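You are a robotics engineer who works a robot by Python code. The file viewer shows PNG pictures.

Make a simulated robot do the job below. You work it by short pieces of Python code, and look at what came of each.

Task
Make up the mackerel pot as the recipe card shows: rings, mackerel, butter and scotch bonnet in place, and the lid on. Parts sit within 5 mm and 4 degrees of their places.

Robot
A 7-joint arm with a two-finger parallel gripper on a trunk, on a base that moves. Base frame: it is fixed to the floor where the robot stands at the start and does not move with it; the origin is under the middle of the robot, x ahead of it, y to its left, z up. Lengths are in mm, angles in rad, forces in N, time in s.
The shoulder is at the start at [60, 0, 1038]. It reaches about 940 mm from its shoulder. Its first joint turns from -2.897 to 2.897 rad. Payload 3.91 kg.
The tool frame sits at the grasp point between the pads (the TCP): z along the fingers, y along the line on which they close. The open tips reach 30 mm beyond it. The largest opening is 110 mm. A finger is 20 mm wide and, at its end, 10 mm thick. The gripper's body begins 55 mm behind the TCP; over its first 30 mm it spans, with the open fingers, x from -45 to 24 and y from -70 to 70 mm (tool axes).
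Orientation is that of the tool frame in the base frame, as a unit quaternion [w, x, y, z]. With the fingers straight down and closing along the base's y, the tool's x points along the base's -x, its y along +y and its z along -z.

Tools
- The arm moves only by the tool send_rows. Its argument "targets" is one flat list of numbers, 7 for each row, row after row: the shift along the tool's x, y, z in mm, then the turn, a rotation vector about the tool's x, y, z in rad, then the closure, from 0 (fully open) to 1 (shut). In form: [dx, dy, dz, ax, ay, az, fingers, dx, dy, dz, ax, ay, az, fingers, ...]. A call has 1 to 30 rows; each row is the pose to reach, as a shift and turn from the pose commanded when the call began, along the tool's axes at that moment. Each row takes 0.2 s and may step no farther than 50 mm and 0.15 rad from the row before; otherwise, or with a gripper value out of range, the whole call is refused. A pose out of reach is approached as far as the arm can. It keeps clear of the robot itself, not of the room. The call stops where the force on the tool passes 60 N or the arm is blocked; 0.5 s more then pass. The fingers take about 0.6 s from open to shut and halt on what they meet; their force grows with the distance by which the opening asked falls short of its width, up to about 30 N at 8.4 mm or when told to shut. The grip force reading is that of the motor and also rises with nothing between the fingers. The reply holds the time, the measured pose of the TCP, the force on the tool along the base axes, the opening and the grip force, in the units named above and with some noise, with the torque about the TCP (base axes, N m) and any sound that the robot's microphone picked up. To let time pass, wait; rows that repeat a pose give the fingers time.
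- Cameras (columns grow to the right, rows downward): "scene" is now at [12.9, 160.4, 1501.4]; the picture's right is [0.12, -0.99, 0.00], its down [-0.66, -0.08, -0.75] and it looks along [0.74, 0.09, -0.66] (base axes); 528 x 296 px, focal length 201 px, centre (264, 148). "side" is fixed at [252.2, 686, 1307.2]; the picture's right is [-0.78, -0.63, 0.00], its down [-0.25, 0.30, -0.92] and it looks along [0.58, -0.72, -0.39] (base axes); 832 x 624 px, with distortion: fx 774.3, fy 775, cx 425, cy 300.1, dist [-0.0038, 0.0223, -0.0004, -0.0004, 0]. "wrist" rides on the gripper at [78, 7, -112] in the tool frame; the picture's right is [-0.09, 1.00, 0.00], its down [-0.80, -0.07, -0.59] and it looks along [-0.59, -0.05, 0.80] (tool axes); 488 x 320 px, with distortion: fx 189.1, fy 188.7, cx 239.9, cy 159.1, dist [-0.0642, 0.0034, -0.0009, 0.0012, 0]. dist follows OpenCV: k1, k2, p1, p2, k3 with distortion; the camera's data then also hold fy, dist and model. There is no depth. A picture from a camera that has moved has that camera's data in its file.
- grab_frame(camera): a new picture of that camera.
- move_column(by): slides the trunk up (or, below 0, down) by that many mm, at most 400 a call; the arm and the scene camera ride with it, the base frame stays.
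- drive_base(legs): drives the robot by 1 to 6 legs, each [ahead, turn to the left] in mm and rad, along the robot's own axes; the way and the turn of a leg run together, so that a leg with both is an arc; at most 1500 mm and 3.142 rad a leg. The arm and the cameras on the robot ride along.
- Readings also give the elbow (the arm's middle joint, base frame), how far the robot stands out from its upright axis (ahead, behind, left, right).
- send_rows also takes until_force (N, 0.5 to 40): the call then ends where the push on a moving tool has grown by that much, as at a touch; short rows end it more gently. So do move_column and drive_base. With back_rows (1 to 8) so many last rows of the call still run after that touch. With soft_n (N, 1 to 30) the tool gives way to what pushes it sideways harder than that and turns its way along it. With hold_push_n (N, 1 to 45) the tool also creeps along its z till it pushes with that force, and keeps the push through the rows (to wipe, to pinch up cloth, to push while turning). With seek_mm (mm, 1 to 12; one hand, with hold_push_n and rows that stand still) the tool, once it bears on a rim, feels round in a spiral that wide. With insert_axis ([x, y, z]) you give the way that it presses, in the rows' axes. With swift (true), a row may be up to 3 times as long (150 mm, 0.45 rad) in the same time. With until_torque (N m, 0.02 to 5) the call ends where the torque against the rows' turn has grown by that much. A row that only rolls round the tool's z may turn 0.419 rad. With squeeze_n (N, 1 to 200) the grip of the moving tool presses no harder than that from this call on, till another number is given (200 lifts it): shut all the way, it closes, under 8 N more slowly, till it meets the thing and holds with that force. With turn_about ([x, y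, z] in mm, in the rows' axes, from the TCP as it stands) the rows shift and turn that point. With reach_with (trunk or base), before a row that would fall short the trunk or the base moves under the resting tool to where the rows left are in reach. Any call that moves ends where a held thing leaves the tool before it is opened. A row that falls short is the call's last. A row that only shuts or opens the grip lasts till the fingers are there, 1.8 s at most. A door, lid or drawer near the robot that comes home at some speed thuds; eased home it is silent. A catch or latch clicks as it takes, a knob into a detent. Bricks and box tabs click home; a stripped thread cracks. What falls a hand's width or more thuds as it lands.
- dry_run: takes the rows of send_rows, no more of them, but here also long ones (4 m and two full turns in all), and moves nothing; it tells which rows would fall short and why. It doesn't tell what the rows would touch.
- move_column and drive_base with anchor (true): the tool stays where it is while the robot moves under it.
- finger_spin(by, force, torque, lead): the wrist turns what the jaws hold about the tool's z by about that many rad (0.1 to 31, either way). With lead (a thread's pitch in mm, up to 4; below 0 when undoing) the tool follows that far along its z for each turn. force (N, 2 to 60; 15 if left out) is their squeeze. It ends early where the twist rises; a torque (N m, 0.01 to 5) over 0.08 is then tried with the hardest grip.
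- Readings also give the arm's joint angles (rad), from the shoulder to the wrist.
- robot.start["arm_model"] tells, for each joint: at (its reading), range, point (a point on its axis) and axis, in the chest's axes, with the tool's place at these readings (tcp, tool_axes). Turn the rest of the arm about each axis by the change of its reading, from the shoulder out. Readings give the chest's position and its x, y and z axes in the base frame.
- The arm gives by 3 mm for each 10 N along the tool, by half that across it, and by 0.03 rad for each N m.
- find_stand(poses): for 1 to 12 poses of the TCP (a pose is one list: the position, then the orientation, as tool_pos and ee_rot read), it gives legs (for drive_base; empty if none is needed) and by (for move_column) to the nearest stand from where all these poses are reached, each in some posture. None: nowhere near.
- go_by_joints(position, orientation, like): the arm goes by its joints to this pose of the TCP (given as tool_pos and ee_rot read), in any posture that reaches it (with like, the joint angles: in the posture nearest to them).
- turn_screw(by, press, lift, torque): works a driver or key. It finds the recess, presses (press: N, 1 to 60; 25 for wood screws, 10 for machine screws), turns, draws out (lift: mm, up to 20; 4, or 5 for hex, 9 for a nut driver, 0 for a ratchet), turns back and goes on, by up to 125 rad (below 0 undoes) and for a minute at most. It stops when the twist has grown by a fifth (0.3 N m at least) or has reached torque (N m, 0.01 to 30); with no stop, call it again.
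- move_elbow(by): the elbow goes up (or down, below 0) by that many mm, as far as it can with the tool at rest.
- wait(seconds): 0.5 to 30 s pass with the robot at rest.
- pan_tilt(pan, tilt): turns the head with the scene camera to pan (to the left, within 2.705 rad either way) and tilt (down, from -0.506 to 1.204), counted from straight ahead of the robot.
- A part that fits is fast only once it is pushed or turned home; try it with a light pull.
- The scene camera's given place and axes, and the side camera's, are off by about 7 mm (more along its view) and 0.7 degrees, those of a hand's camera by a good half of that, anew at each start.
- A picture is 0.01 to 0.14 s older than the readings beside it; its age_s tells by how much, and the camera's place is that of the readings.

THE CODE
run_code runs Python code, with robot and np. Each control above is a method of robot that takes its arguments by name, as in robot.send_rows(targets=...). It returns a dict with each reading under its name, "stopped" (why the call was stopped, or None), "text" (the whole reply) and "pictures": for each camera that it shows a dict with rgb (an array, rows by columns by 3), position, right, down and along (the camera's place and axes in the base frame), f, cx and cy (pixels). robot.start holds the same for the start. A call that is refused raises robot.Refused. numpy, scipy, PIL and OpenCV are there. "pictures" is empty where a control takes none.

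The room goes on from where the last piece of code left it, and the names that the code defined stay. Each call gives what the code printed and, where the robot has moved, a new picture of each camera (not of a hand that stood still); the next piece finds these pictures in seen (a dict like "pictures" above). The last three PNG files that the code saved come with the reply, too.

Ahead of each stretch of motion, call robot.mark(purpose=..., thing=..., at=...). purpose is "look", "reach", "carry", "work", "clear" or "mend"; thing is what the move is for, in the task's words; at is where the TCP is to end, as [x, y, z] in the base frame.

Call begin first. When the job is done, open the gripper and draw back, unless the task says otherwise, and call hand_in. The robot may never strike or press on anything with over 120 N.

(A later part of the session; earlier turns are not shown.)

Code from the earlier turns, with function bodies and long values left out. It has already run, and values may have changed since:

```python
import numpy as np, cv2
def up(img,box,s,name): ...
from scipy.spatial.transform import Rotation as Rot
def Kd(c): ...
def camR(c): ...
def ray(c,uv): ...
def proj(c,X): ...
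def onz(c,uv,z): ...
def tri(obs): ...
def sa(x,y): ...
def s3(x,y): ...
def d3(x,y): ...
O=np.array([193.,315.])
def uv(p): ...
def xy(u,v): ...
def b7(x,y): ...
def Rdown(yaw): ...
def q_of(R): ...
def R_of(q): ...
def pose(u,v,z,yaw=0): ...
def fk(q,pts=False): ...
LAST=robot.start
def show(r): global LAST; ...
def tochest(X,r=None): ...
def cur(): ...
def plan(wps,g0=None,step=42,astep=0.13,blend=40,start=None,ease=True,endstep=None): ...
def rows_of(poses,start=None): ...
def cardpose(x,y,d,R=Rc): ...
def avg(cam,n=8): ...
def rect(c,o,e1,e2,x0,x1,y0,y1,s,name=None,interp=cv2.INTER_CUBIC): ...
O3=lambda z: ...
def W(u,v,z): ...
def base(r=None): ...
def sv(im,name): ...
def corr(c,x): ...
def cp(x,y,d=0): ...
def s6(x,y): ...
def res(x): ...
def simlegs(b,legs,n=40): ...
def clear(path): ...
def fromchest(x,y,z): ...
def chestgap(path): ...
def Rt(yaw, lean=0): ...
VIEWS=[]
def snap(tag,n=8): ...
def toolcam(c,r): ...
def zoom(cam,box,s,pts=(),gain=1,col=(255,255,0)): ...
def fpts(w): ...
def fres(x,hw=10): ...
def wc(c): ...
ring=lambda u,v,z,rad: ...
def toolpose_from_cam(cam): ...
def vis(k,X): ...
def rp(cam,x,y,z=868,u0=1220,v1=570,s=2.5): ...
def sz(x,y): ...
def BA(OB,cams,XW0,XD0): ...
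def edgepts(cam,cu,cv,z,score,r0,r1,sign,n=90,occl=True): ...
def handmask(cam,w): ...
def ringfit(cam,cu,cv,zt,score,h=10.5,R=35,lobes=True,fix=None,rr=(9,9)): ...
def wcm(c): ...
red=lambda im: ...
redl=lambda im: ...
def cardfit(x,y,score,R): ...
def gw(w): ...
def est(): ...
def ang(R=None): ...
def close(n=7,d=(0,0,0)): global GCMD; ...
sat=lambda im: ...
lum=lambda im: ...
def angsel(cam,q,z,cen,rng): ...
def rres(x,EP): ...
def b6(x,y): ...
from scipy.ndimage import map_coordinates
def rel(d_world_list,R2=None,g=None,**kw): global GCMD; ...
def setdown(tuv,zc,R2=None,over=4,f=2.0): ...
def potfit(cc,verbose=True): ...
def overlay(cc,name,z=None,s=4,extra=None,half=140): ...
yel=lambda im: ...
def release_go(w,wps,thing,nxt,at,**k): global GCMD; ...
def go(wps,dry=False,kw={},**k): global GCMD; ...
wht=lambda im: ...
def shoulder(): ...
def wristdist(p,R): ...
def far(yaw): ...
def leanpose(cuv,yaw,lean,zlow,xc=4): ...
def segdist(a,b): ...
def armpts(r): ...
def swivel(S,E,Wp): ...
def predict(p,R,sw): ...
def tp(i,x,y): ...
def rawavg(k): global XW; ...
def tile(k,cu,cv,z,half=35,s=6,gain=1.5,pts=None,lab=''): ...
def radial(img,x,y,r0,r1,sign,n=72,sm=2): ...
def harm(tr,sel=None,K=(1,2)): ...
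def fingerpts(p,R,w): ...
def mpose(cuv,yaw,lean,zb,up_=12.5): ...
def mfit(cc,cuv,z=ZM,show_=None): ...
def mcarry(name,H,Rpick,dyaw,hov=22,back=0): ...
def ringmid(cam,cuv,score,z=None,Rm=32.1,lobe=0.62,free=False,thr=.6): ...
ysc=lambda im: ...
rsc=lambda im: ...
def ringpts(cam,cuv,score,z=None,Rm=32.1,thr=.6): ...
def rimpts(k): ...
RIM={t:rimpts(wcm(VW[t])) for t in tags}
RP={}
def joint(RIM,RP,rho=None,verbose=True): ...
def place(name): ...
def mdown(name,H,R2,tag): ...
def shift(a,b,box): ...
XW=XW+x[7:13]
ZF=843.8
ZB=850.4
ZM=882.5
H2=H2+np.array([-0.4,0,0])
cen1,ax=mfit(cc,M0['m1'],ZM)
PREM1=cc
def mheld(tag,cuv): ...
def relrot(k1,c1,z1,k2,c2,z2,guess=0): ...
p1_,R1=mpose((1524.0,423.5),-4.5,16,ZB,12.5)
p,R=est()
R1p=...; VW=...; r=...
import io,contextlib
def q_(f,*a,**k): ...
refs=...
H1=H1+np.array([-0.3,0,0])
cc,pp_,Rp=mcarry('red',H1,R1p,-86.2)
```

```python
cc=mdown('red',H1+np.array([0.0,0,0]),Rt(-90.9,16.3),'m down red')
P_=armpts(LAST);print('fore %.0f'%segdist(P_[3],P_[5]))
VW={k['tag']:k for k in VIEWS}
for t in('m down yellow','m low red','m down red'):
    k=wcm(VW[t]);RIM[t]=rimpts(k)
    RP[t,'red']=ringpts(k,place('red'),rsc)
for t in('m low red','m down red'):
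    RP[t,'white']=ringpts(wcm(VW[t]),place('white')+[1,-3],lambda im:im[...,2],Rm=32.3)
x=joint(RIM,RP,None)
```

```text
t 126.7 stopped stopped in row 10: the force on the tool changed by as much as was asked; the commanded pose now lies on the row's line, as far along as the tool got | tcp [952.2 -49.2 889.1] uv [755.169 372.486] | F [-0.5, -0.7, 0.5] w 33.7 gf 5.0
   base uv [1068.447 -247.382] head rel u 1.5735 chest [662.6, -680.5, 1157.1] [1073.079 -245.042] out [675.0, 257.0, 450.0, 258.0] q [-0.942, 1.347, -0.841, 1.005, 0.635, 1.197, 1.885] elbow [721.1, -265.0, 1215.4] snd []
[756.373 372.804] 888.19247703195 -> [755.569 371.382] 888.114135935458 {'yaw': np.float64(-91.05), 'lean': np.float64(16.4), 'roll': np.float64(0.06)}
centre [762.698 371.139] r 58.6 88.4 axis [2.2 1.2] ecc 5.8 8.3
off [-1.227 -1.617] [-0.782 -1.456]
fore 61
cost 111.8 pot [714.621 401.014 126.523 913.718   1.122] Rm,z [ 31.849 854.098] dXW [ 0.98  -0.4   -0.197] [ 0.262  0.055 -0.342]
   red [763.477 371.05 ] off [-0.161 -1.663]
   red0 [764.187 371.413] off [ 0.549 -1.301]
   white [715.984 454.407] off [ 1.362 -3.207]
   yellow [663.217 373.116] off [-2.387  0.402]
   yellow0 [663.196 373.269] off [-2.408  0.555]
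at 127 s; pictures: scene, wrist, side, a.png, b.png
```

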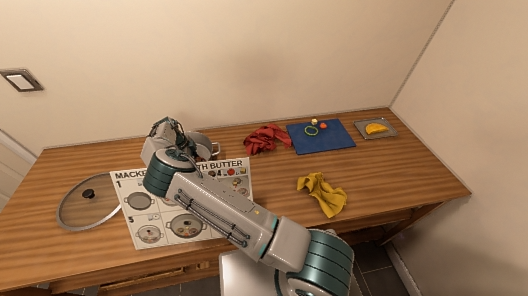

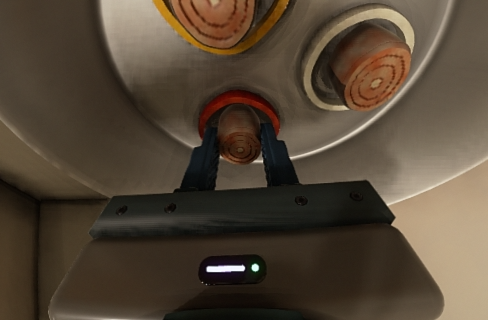

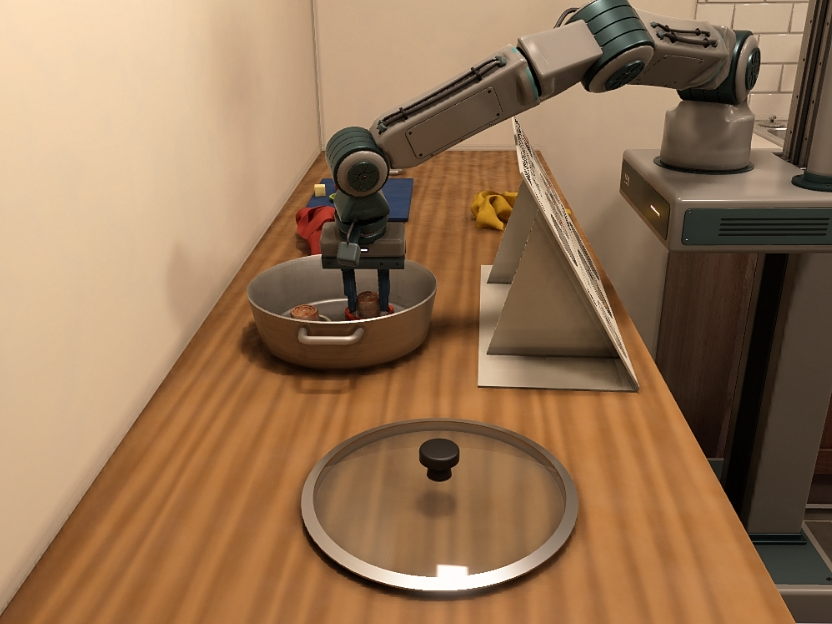

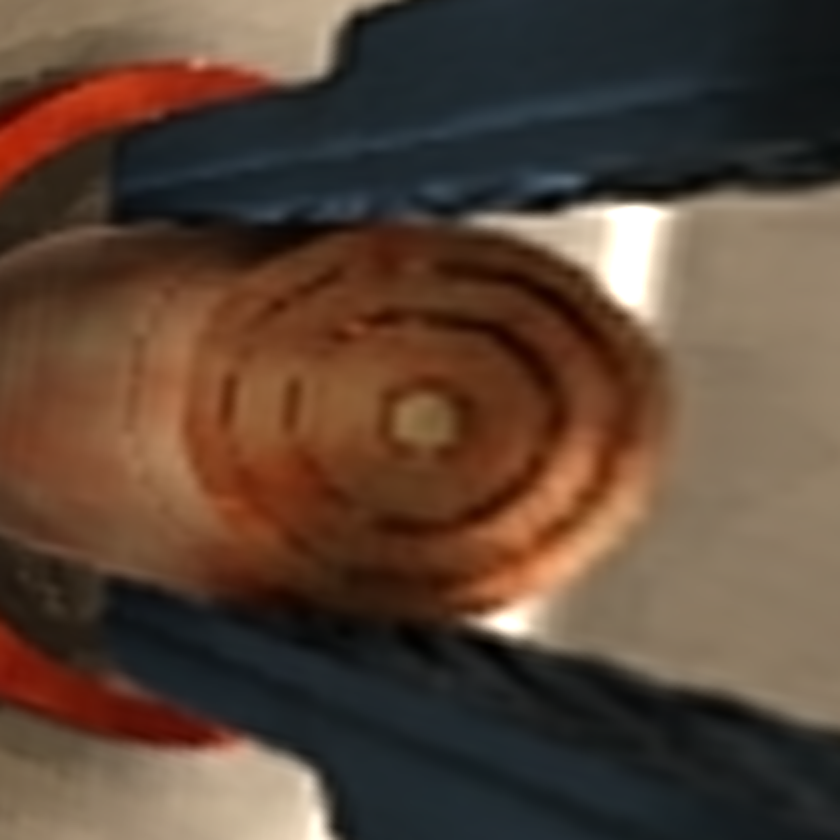

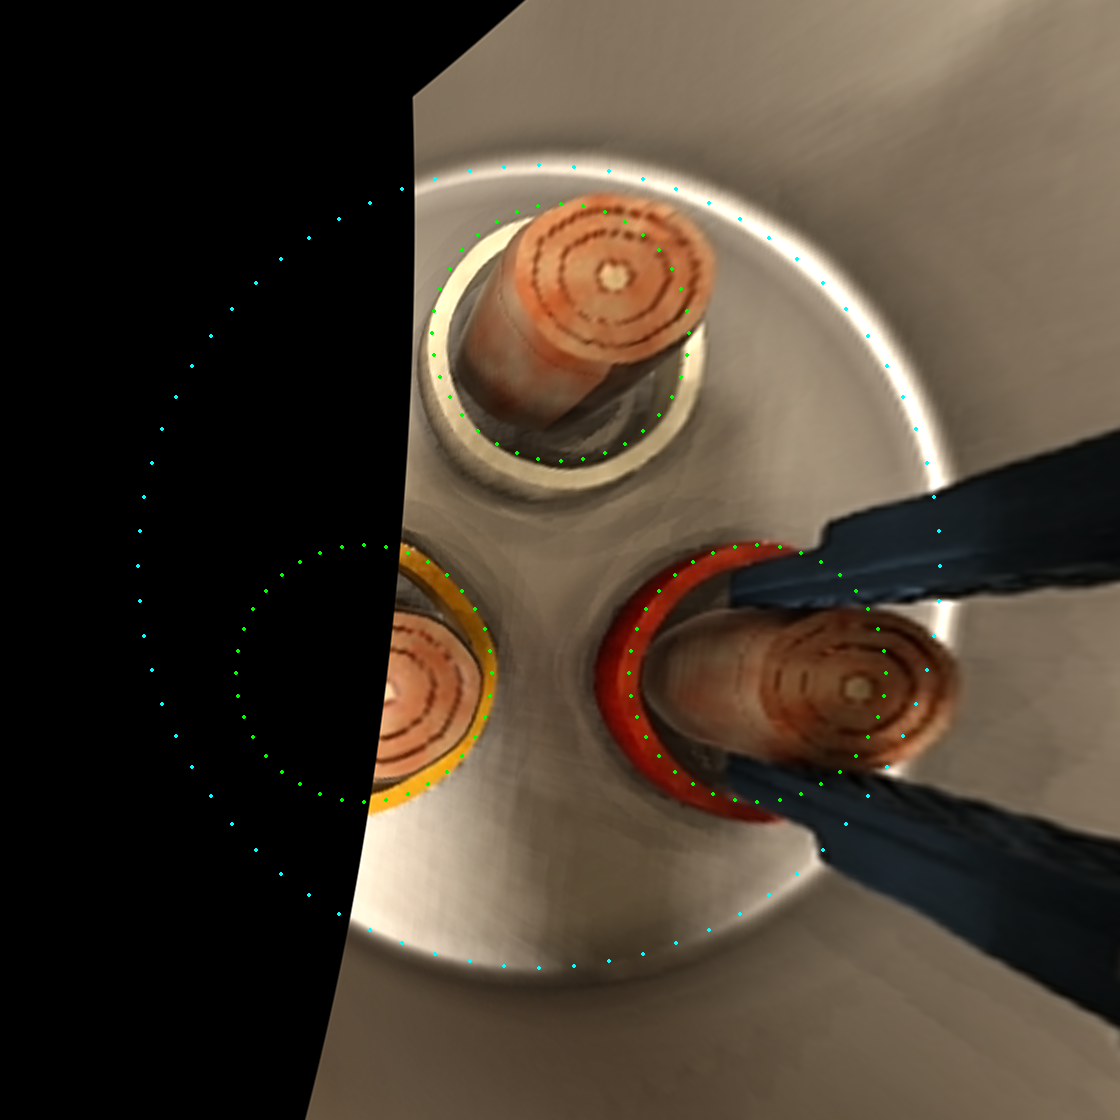

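```python
XW=XW+x[7:13];PC=x[:2].copy();CWH=x[17:19].copy();print(CWH)
ZMP=ZF+32.1
for t in('m low red','m down red'):
    cen,_=mfit(wc(VW[t]),place('white'),ZMP);print('white piece off',cen-place('white'))
Rn=Rt(5,10);f_=far(5)
ps=W(*(CWH-f_*(35.5+15.06+4)),877.8)
p,R=est()
robot.mark(purpose='clear',thing='mackerel',at=[float(v) for v in p+[0,0,50]])
r=show(robot.send_rows(targets=[0,0,0,0,0,0,gw(42)]));GCMD=gw(42)
robot.mark(purpose='mend',thing='white ring',at=[float(v) for v in ps])
wps=[(p+[0,0,55],R,gw(42)),(np.r_[ps[:2],940],Rn,1.0),(ps+[0,0,16],Rn,1.0)]
go(wps,dry=True,blend=20)
r=go(wps,blend=20)
c=snap('pre nudge');cc=wcm(c);p,R=est();print(uv(ps),ps[2],'->',uv(p),p[2],ang(R))
P_=armpts(LAST);print('fore %.0f'%segdist(P_[3],P_[5]))
overlay(cc,'b.png',extra=fingerpts(np.r_[p[:2],877.8],R,0)[np.r_[0:12,24:36]]);
```

```text
[715.984 454.407]
centre [713.727 455.599] r 59.8 89.0 axis [ 3.  -3.6] ecc 4.2 7.0
white piece off [-0.894 -2.015]
centre [713.085 455.043] r 60.0 89.2 axis [ 3.4 -3.7] ecc 4.4 7.4
white piece off [-1.536 -2.571]
t 127.3 stopped None | tcp [953.1 -51.2 887.3] uv [757.298 371.96 ] | F [0.3, 0.1, -0.9] w 41.7 gf 0.1
   base uv [1068.447 -247.382] head rel u 1.5735 chest [662.7, -680.5, 1157.1] [1073.141 -244.964] out [675.0, 257.0, 449.0, 258.0] q [-0.942, 1.347, -0.841, 1.011, 0.635, 1.196, 1.881] elbow [721.1, -265.0, 1215.4] snd []
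17 rows: every row is in reach
t 131.3 stopped None | tcp [953.1  -4.2 894.4] uv [720.321 400.971] | F [-0.5, 0.0, -0.2] w 0.2 gf 0.1
   base uv [1068.447 -247.382] head rel u 1.5735 chest [662.8, -680.1, 1156.8] [1072.888 -244.638] out [682.0, 257.0, 409.0, 258.0] q [-0.766, 1.155, -0.396, 1.138, 0.398, 0.768, 0.269] elbow [774.9, -289.7, 1279.9] snd []
[720.739 400.054] 877.8 -> [719.924 400.8  ] 893.4833729032639 {'yaw': np.float64(5.02), 'lean': np.float64(9.59), 'roll': np.float64(0.13)}
fore 101
at 131 s; pictures: scene, wrist, side, b.png
```

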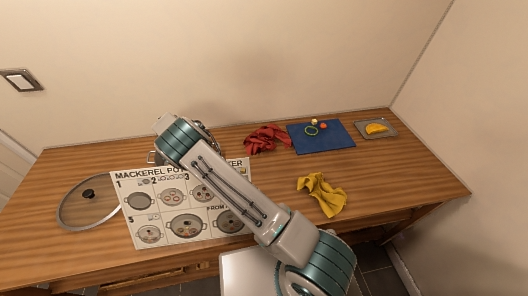

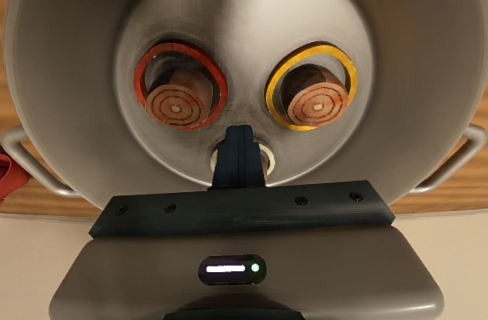

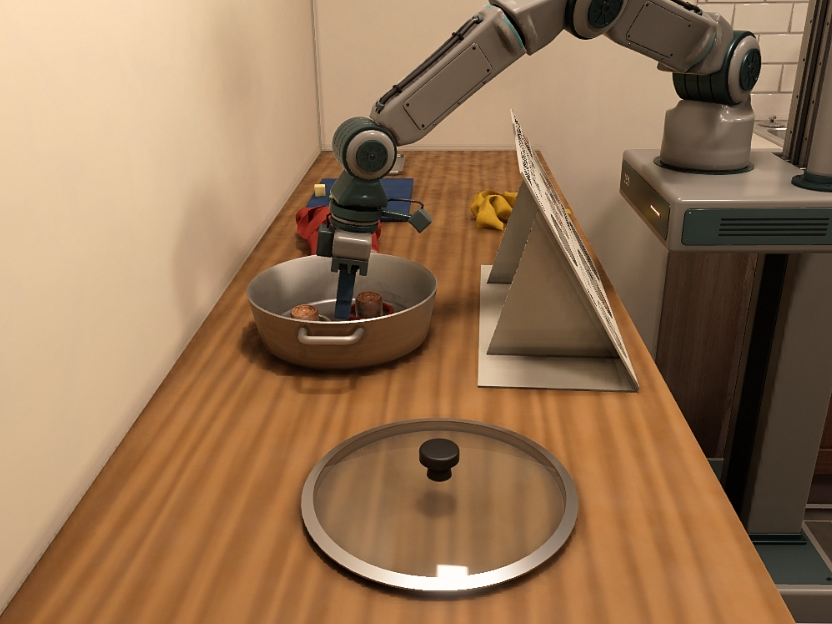

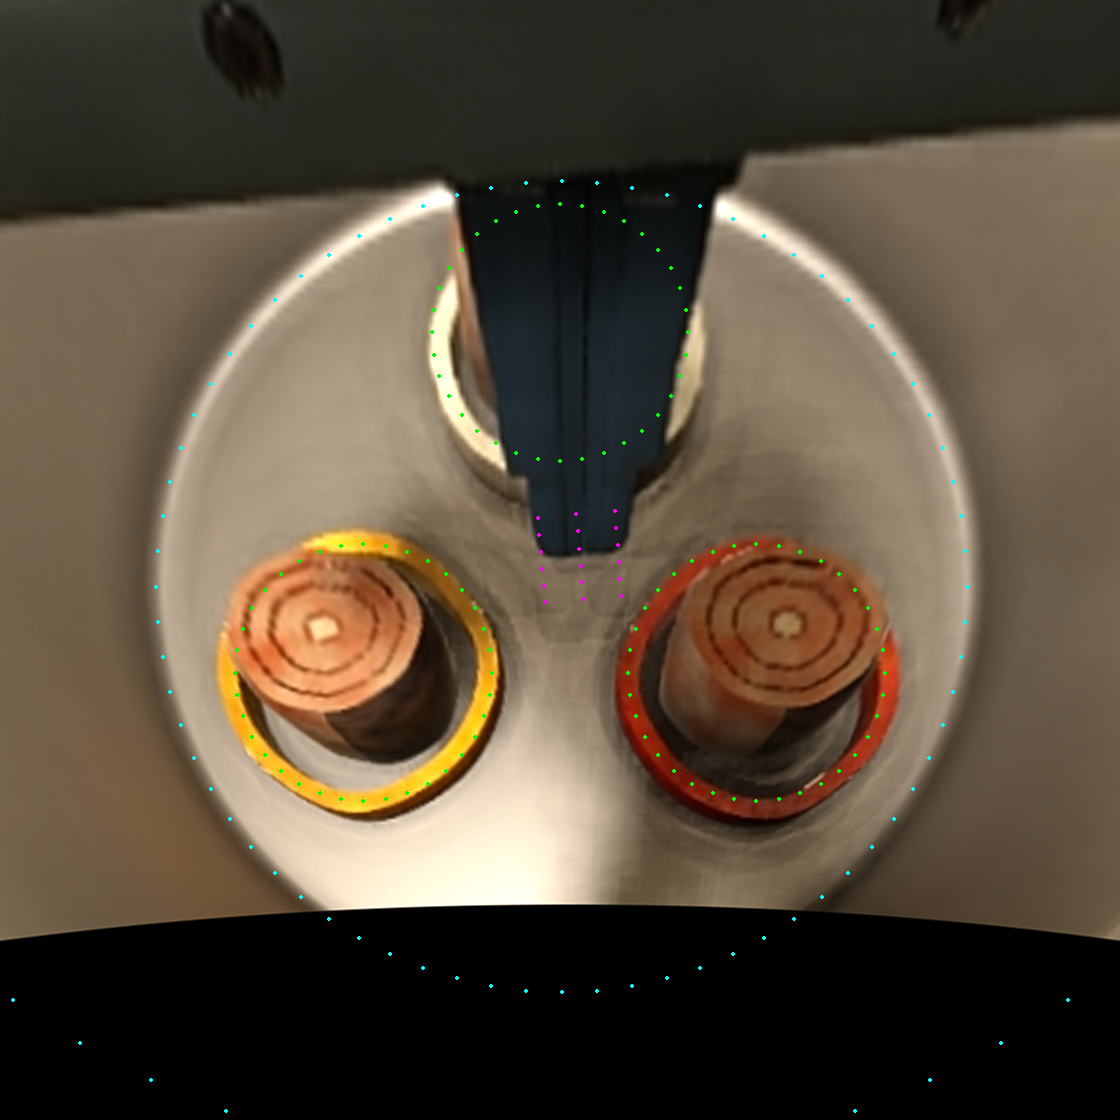

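```python
for n in('yellow','red'):
    cen,_=mfit(cc,place(n),ZMP);print(n,'piece off',cen-place(n))
print(ringmid(cc,place('white'),lambda im:im[...,2],Rm=32.3,lobe=0),ringmid(cc,place('red'),rsc,Rm=31.8),ringmid(cc,place('yellow'),ysc,Rm=31.8))
sv(np.hstack([cv2.resize(tile(cc,*place(n),ZMP,gain=1.4),None,fx=1.7,fy=1.7,interpolation=cv2.INTER_CUBIC) for n in('yellow','red')]),'a.png')
p,R=est()
pe=W(*(place('white')+[0.3,0]-f_*(35.5+14.9)),878.2);d=pe-p;print(uv(pe),d)
dz=d[2];dxy=np.r_[d[:2],0]
rows=[np.array([0,0,dz*k]) for k in(.35,.7,.92,1)]+[dxy*k+[0,0,dz] for k in(.25,.5,.75,1)]
r=rel(rows,until_force=4)
p,R=est();print(uv(pe),'->',uv(p),p[2],ang(R))
c=snap('nudged');cc=wcm(c);print(ringmid(cc,place('white'),lambda im:im[...,2],Rm=32.3,lobe=0),ringmid(cc,place('red'),rsc,Rm=31.8),ringmid(cc,place('yellow'),ysc,Rm=31.8))
overlay(cc,'b.png');
```

```text
centre [665.998 370.911] r 59.6 89.0 axis [1.7 3.7] ecc 5.0 7.3
yellow piece off [ 0.393 -1.803]
centre [762.942 371.714] r 59.4 89.1 axis [-0.   1.2] ecc 5.5 8.2
red piece off [-0.697 -1.   ]
None (array([ 0.61, -1.58, 32.  ]), 72, np.float64(0.17)) (array([-1.36,  0.23, 31.8 ]), 76, np.float64(0.12))
[719.314 407.406] [  4.82    4.558 -15.283]
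t 133.2 stopped None | tcp [957.7  -0.4 878.4] uv [720.171 406.936] | F [0.4, 0.4, 0.2] w 0.2 gf 0.0
   base uv [1068.447 -247.382] head rel u 1.5735 chest [662.8, -680.0, 1156.7] [1072.809 -244.576] out [689.0, 257.0, 409.0, 258.0] q [-0.752, 1.196, -0.391, 1.094, 0.398, 0.768, 0.272] elbow [779.9, -284.5, 1263.0] snd []
[719.314 407.406] -> [719.528 407.111] 878.6305367361527 {'yaw': np.float64(4.96), 'lean': np.float64(9.65), 'roll': np.float64(0.12)}
None (array([ 0.57, -1.  , 32.17]), 73, np.float64(0.26)) (array([-1.8 ,  0.75, 31.92]), 76, np.float64(0.14))
at 133 s; pictures: scene, wrist, side, a.png, b.png
```

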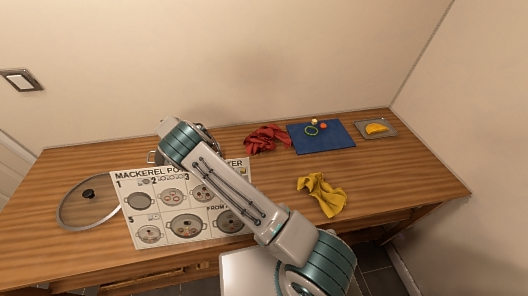

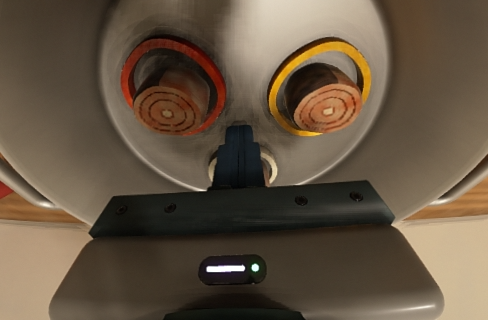

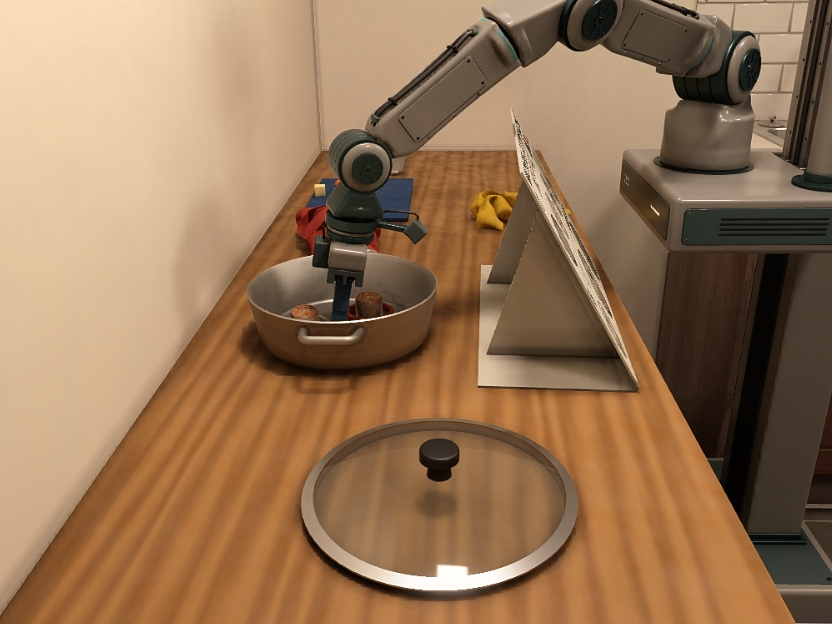

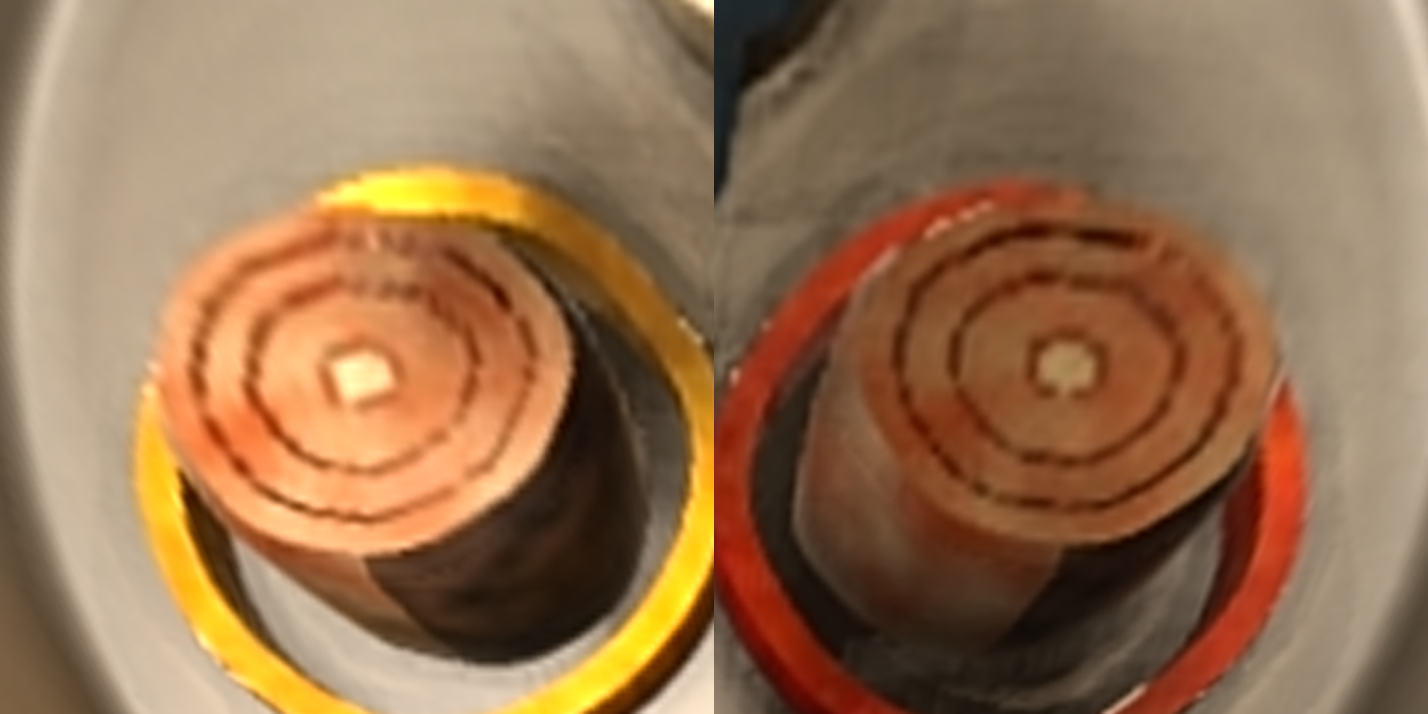

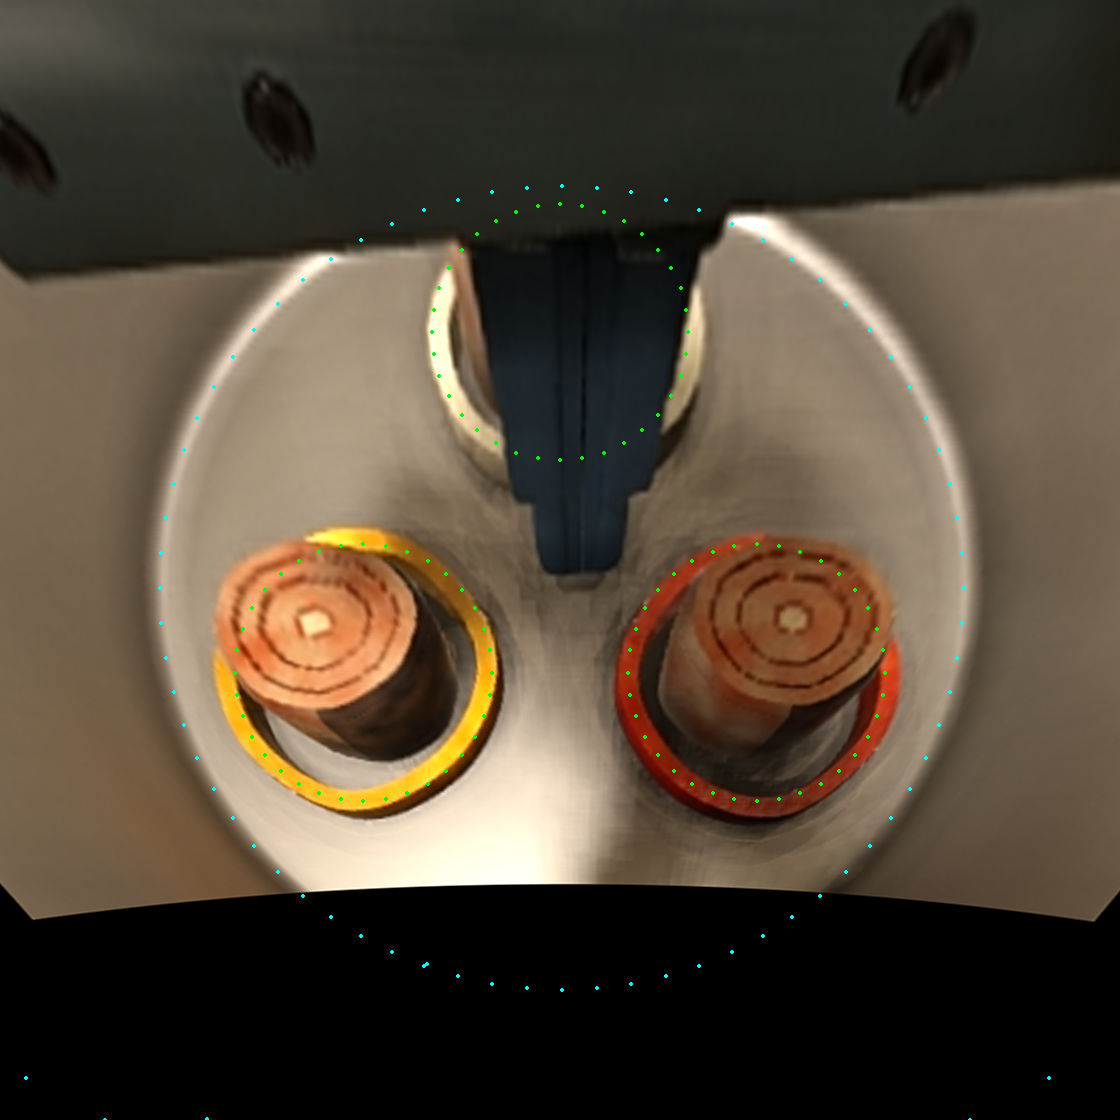

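```python
VW={k['tag']:k for k in VIEWS}
ts=('pre white','held white','pre m3','held m3','pre m1','pre red')
ZBT=ZB+22
def sq(cuv,yaw,z,a=11):
    c_,s_=np.cos(np.radians(yaw)),np.sin(np.radians(yaw));P_=[]
    for k in np.linspace(-a,a,6): P_+=[(k,a),(k,-a),(a,k),(-a,k)]
    return np.array([W(cuv[0]+x*c_-y*s_,cuv[1]+x*s_+y*c_,z) for x,y in P_])
T_=[tile(wc(VW[t]),1401.5,533,ZBT,half=24,s=9,gain=1.1,pts=sq((1401.5,533),11,ZBT),lab=t) for t in ts]
sv(np.vstack([np.hstack(T_[:3]),np.hstack(T_[3:])]),'a.png')
T_=[tile(wc(VW[t]),1437,492,ZB+20,half=30,s=7,gain=1.1,lab=t) for t in ts]
sv(np.vstack([np.hstack(T_[:3]),np.hstack(T_[3:])]),'b.png')
```

```text
at 133 s; pictures: a.png, b.png
```

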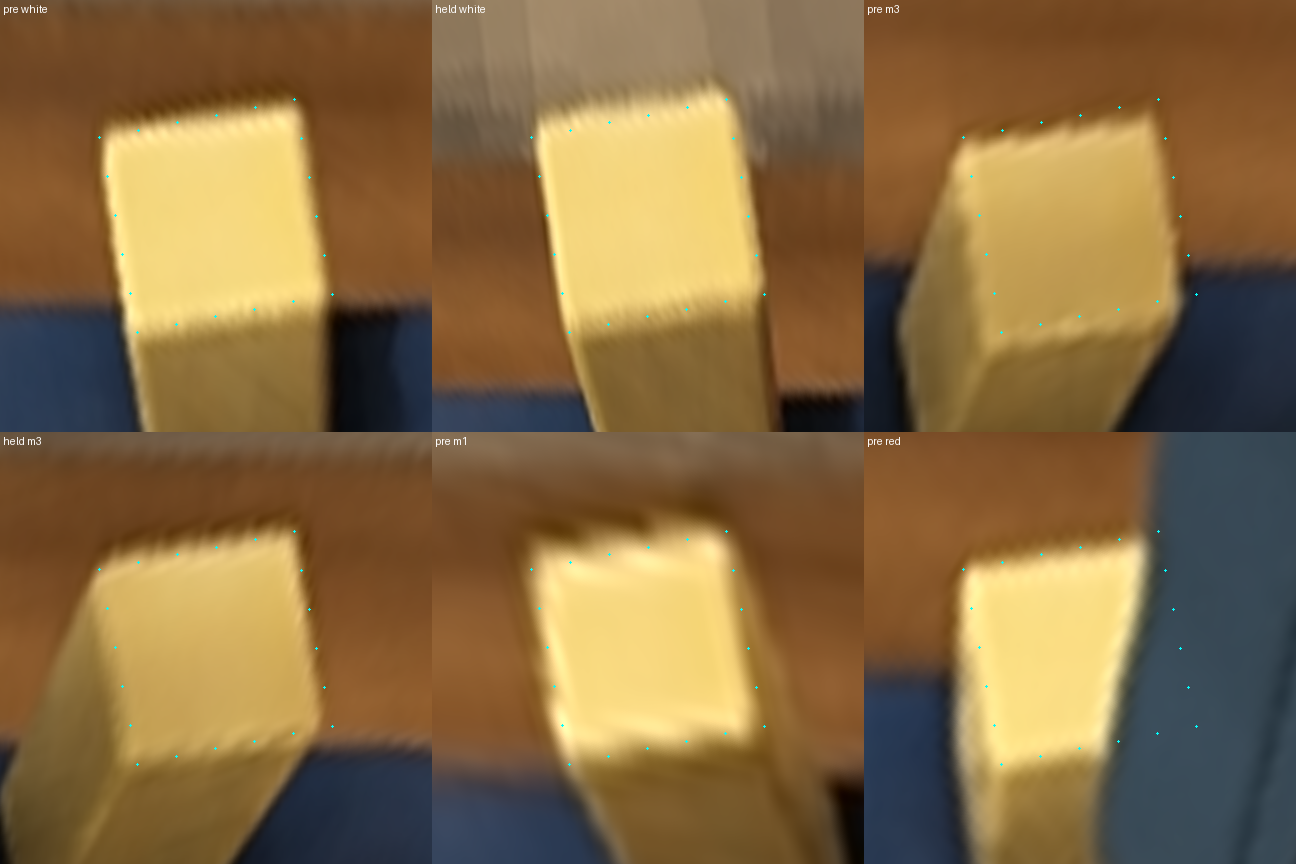

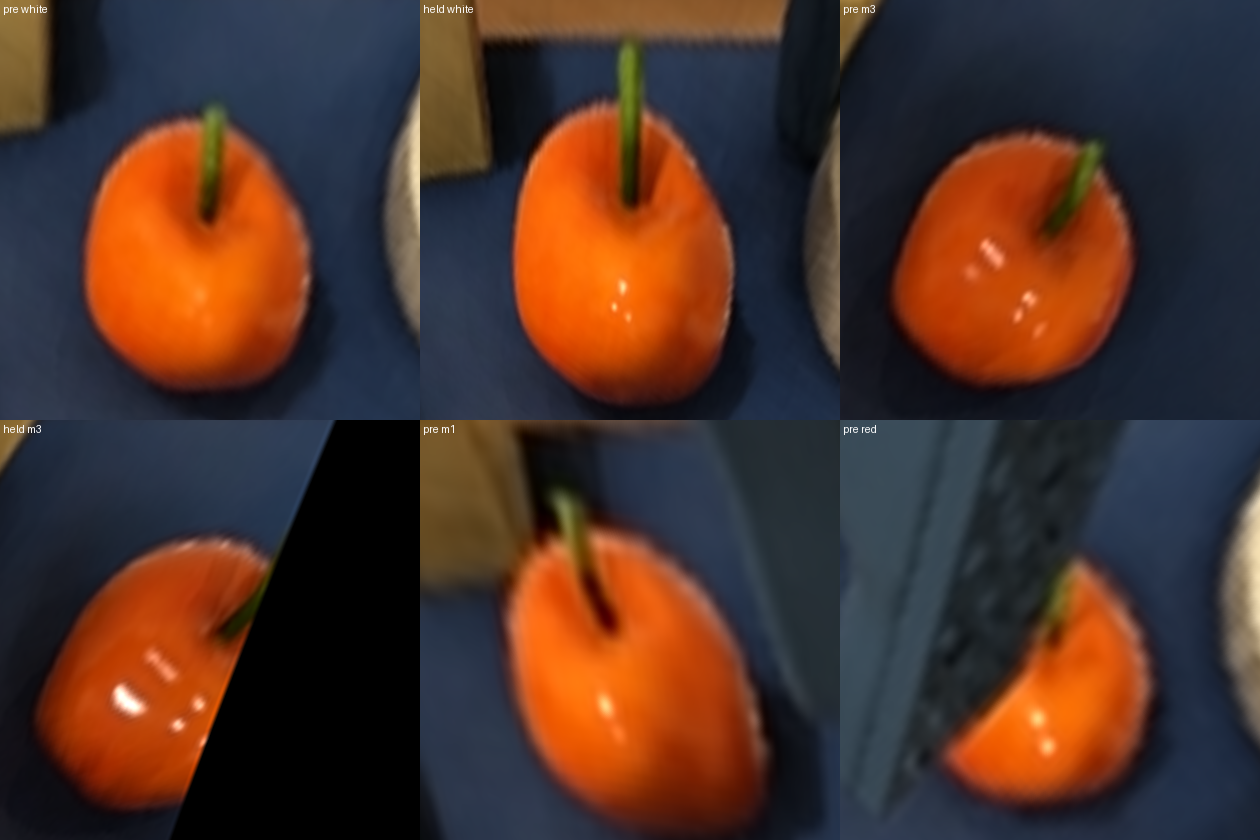

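```python
def bpose(cuv,yaw,lean,zb,low=11.0,fl=-6.5):
    R=Rt(yaw,lean);corner=W(*(np.array(cuv)+far(yaw)*fl),zb+low);return corner-R.apply([10,0,30]),R
for lean in(25,26,27,28):
    pb,Rb=bpose((1401.2,533),8,lean,ZB);pq,Rq=bpose(PC,0,lean,ZF);print(lean,uv(pb),pb[2],wristdist(pb,Rb),[predict(pq,Rq,sw) for sw in(15,25,35)])
pb,Rb=bpose((1401.2,533),8,27,ZB)
pre=pb-Rb.apply([0,0,45])
p,R=est();fb=np.r_[xy(*f_)-O,0]
robot.mark(purpose='reach',thing='butter',at=[float(v) for v in pb])
wps=[(p-fb*3+[0,0,6],R,1.),(np.r_[(p-fb*3)[:2],995],R,1.),(W(1330,470,990),Rb,gw(36)),(pre,Rb,gw(36))]
rr=go(wps+[(pb,Rb,gw(36))],dry=True,blend=50)
if 'every row is in reach' in rr['text']:
    poses_=plan(wps,start=est(),blend=50);print([uv(q[0]).round(1).tolist()+[round(q[0][2],1)] for q in poses_[:4]])
    r=go(wps,blend=50)
    c=snap('pre butter');cc=wcm(c);p,R=est();print(uv(pre),pre[2],'->',uv(p),p[2],ang(R))
    sv(np.hstack([tile(cc,1401.2,533,ZBT,half=24,s=14,gain=1.1,pts=sq((1401.2,533),8,ZBT)),cv2.resize(tile(cc,1437,492,ZB+20,half=30,s=7,gain=1.1),(672,672))]),'a.png')
```

```text
25 [1402.608  522.983] 892.8154162285065 713.9365323166668 [(612, 70, 226), (612, 62, 228), (612, 52, 226)]
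26 [1402.684  522.441] 892.7475328568657 711.1130787352469 [(609, 67, 227), (609, 59, 230), (609, 50, 229)]
27 [1402.76   521.899] 892.6701007230465 708.3323721371203 [(606, 65, 229), (606, 56, 231), (606, 47, 231)]
28 [1402.836  521.36 ] 892.5831434136267 705.5957698971123 [(604, 62, 230), (604, 54, 233), (604, 44, 232)]
23 rows: every row is in reach
[[719.8, 404.1, np.float64(900.1)], [719.8, 404.1, np.float64(940.4)], [726.1, 404.8, np.float64(974.3)], [748.6, 407.2, np.float64(991.9)]]
t 138.2 stopped None | tcp [1456.4 -480.8  930.8] uv [1405.96   502.747] | F [-0.8, 0.6, 0.6] w 36.1 gf 0.2
   base uv [1068.447 -247.382] head rel u 1.5735 chest [662.9, -680.2, 1156.4] [1073.028 -244.621] out [772.0, 257.0, 258.0, 410.0] q [0.525, 1.201, -0.019, 0.904, 0.487, 0.712, -0.988] elbow [1074.0, -592.5, 1258.6] snd []
[1405.603  501.669] 932.7653943115231 -> [1406.572  503.191] 930.5524756384941 {'yaw': np.float64(8.17), 'lean': np.float64(27.39), 'roll': np.float64(-0.28)}
at 138 s; pictures: scene, wrist, side, a.png
```

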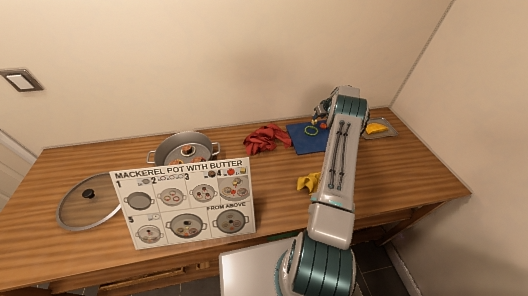

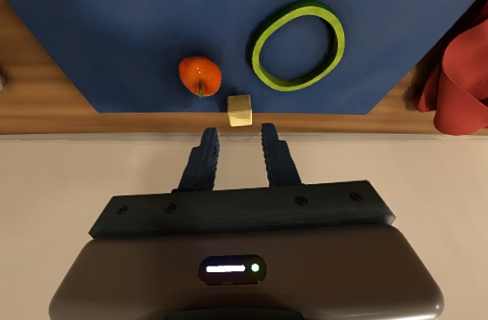

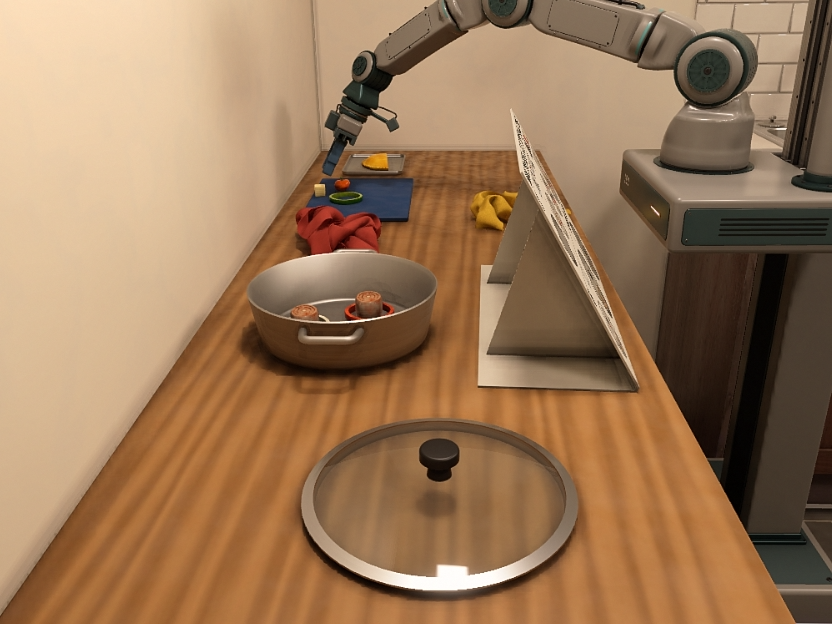

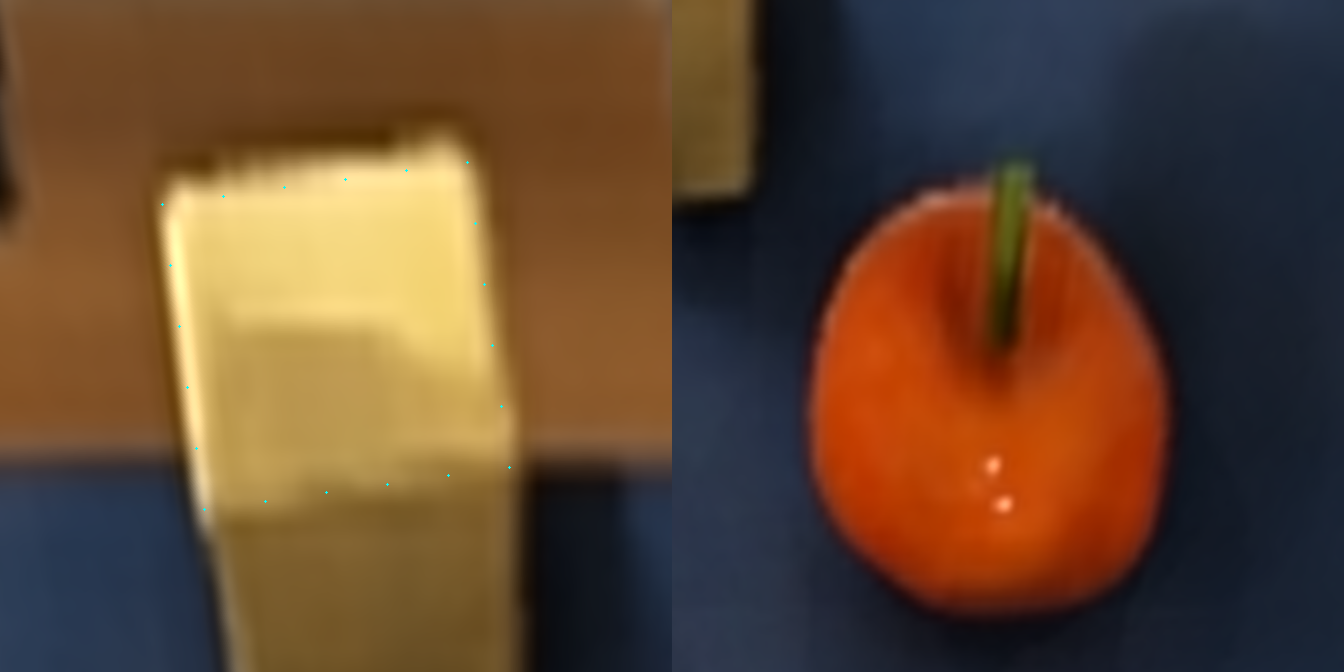

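```python
pb,Rb=bpose((1401.3,533.3),8,25.5,ZB,low=11.0)
r=go([(pb,Rb,gw(36))],step=18)
p,R=est();print(uv(pb),pb[2],'->',uv(p),p[2],ang(R))
if not r['stopped'] and np.linalg.norm(p-pb)<3.5:
    r=close(5)
    c=snap('held butter');cc=wcm(c);p,R=est();print(uv(p),p[2],ang(R),'low corner above board',(p+R.apply([10,0,30]))[2]-ZB)
    cube=np.vstack([sq((1401.3,533.3),8,ZBT),sq((1401.3,533.3),8,ZB)])
    sv(np.hstack([zoom(cc,(205,95,275,165),10,proj(cc,cube),1.3),cv2.resize(tile(cc,1401.3,533.3,ZBT,half=24,s=14,gain=1.1,pts=sq((1401.3,533.3),8,ZBT)),(700,700))]),'a.png')
```

```text
t 139.5 stopped None | tcp [1468.8 -464.3  893. ] uv [1400.633  522.688] | F [0.4, -0.3, -0.1] w 36.1 gf 0.1
   base uv [1068.447 -247.382] head rel u 1.5735 chest [662.9, -680.2, 1156.4] [1073.028 -244.621] out [791.0, 257.0, 258.0, 403.0] q [0.487, 1.346, -0.061, 0.696, 0.456, 0.785, -0.904] elbow [1083.7, -580.1, 1200.8] snd []
[1402.746  523.012] 892.7826694985788 -> [1401.135  522.16 ] 893.4842675985749 {'yaw': np.float64(8.24), 'lean': np.float64(25.45), 'roll': np.float64(-0.12)}
t 141.4 stopped None | tcp [1469.3 -464.3  892.8] uv [1400.941  523.081] | F [0.7, 1.2, -1.0] w 22.2 gf 5.9
   base uv [1068.447 -247.382] head rel u 1.5735 chest [663.0, -680.2, 1156.4] [1073.09  -244.542] out [790.0, 257.0, 258.0, 404.0] q [0.487, 1.349, -0.061, 0.689, 0.456, 0.789, -0.901] elbow [1083.0, -573.0, 1206.1] snd []
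[1401.426  522.525] 893.2370658830982 {'yaw': np.float64(8.27), 'lean': np.float64(25.41), 'roll': np.float64(-0.21)} low corner above board 11.448701211043954
at 141 s; pictures: scene, wrist, side, a.png
```

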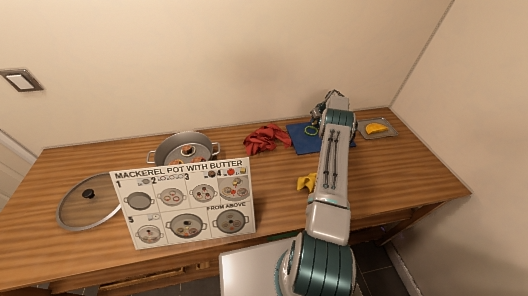

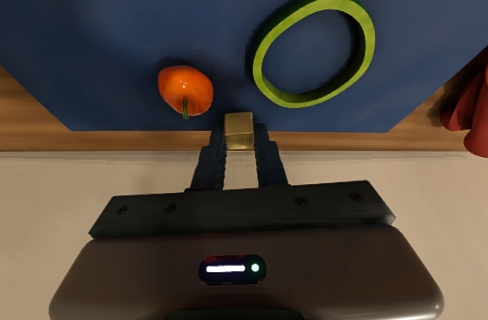

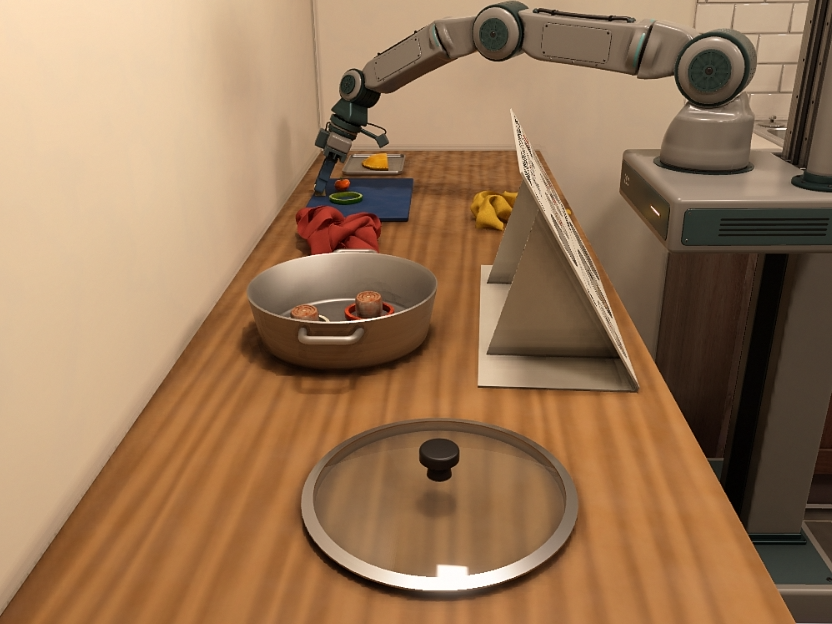

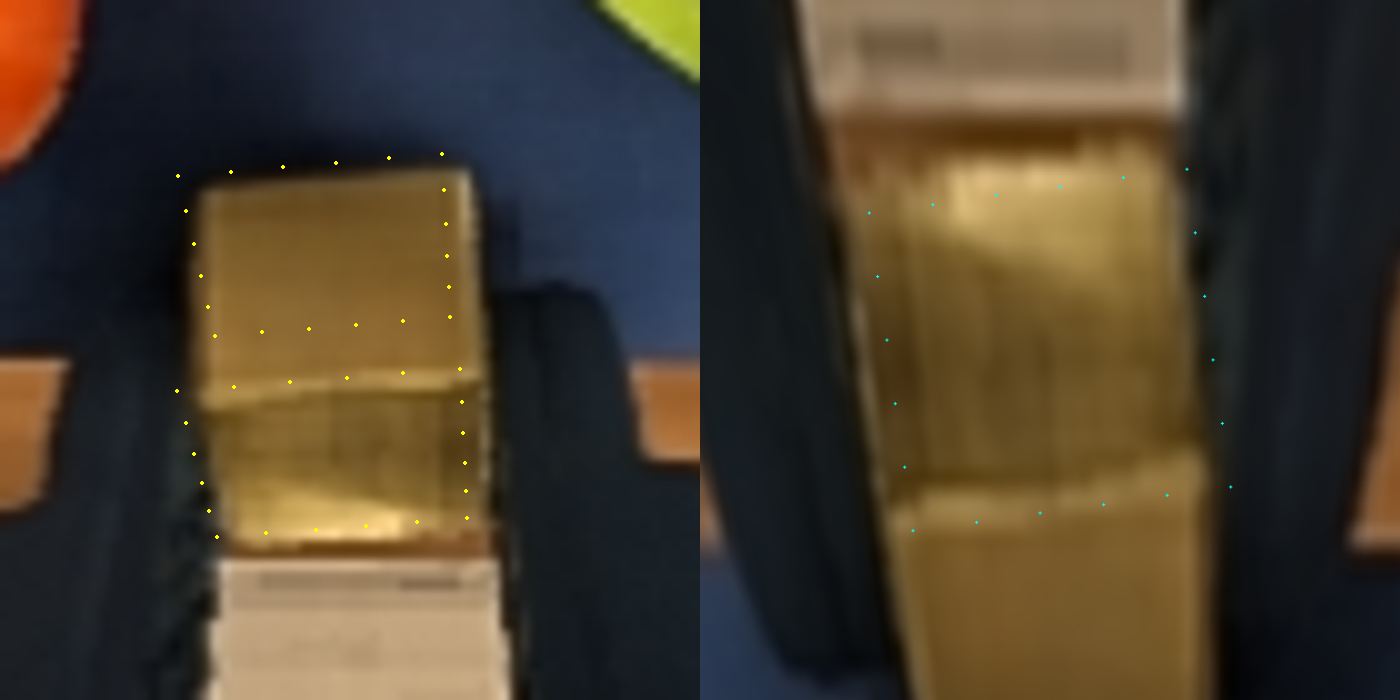

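```python
HB=R.inv().apply(W(*(uv(p)+far(8.27)*11.5),ZB)-p);RBp=R;HELDB=cc
Rp=Rot.from_euler('z',np.radians(-8.27))*RBp
pp_=W(*PC,ZF)-Rp.apply(HB);print(uv(pp_),pp_[2],ang(Rp))
robot.mark(purpose='carry',thing='butter',at=[float(v) for v in pp_])
wps=[(W(*(uv(p)-[0,12]),995),R,1),(np.r_[pp_[:2],1005],Rp,1),(pp_+[0,0,28],Rp,1)]
rr=go(wps,dry=True)
if 'every row is in reach' in rr['text']:
    r=go(wps,blend=50)
    P_=armpts(r);print('swivel %.0f'%swivel(P_[1],P_[3],P_[5]),'fore %.0f'%segdist(P_[3],P_[5]))
    c=snap('butter low');cc=wcm(c);p,R=est();print(uv(p),p[2],ang(R))
    sv(np.hstack([zoom(k,(205,95,275,165),10,(),1.3) for k in(HELDB,cc)]),'a.png');overlay(cc,'b.png')
```

```text
[714.621 389.514] 886.6370658830982 {'yaw': np.float64(0.0), 'lean': np.float64(25.41), 'roll': np.float64(-0.21)}
23 rows: every row is in reach
t 146.5 stopped None | tcp [943.   -3.6 911.7] uv [713.615 393.396] | F [-0.3, 0.1, -0.1] w 22.8 gf 6.2
   base uv [1068.447 -247.382] head rel u 1.5735 chest [662.8, -680.1, 1157.2] [1072.888 -244.638] out [661.0, 257.0, 414.0, 258.0] q [-0.977, 1.1, -0.583, 1.388, 0.499, 0.433, 0.358] elbow [703.5, -291.6, 1300.9] snd []
swivel 30 fore 73
[713.074 393.214] 911.5302973196303 {'yaw': np.float64(-0.17), 'lean': np.float64(25.62), 'roll': np.float64(0.02)}
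at 147 s; pictures: scene, wrist, side, a.png, b.png
```

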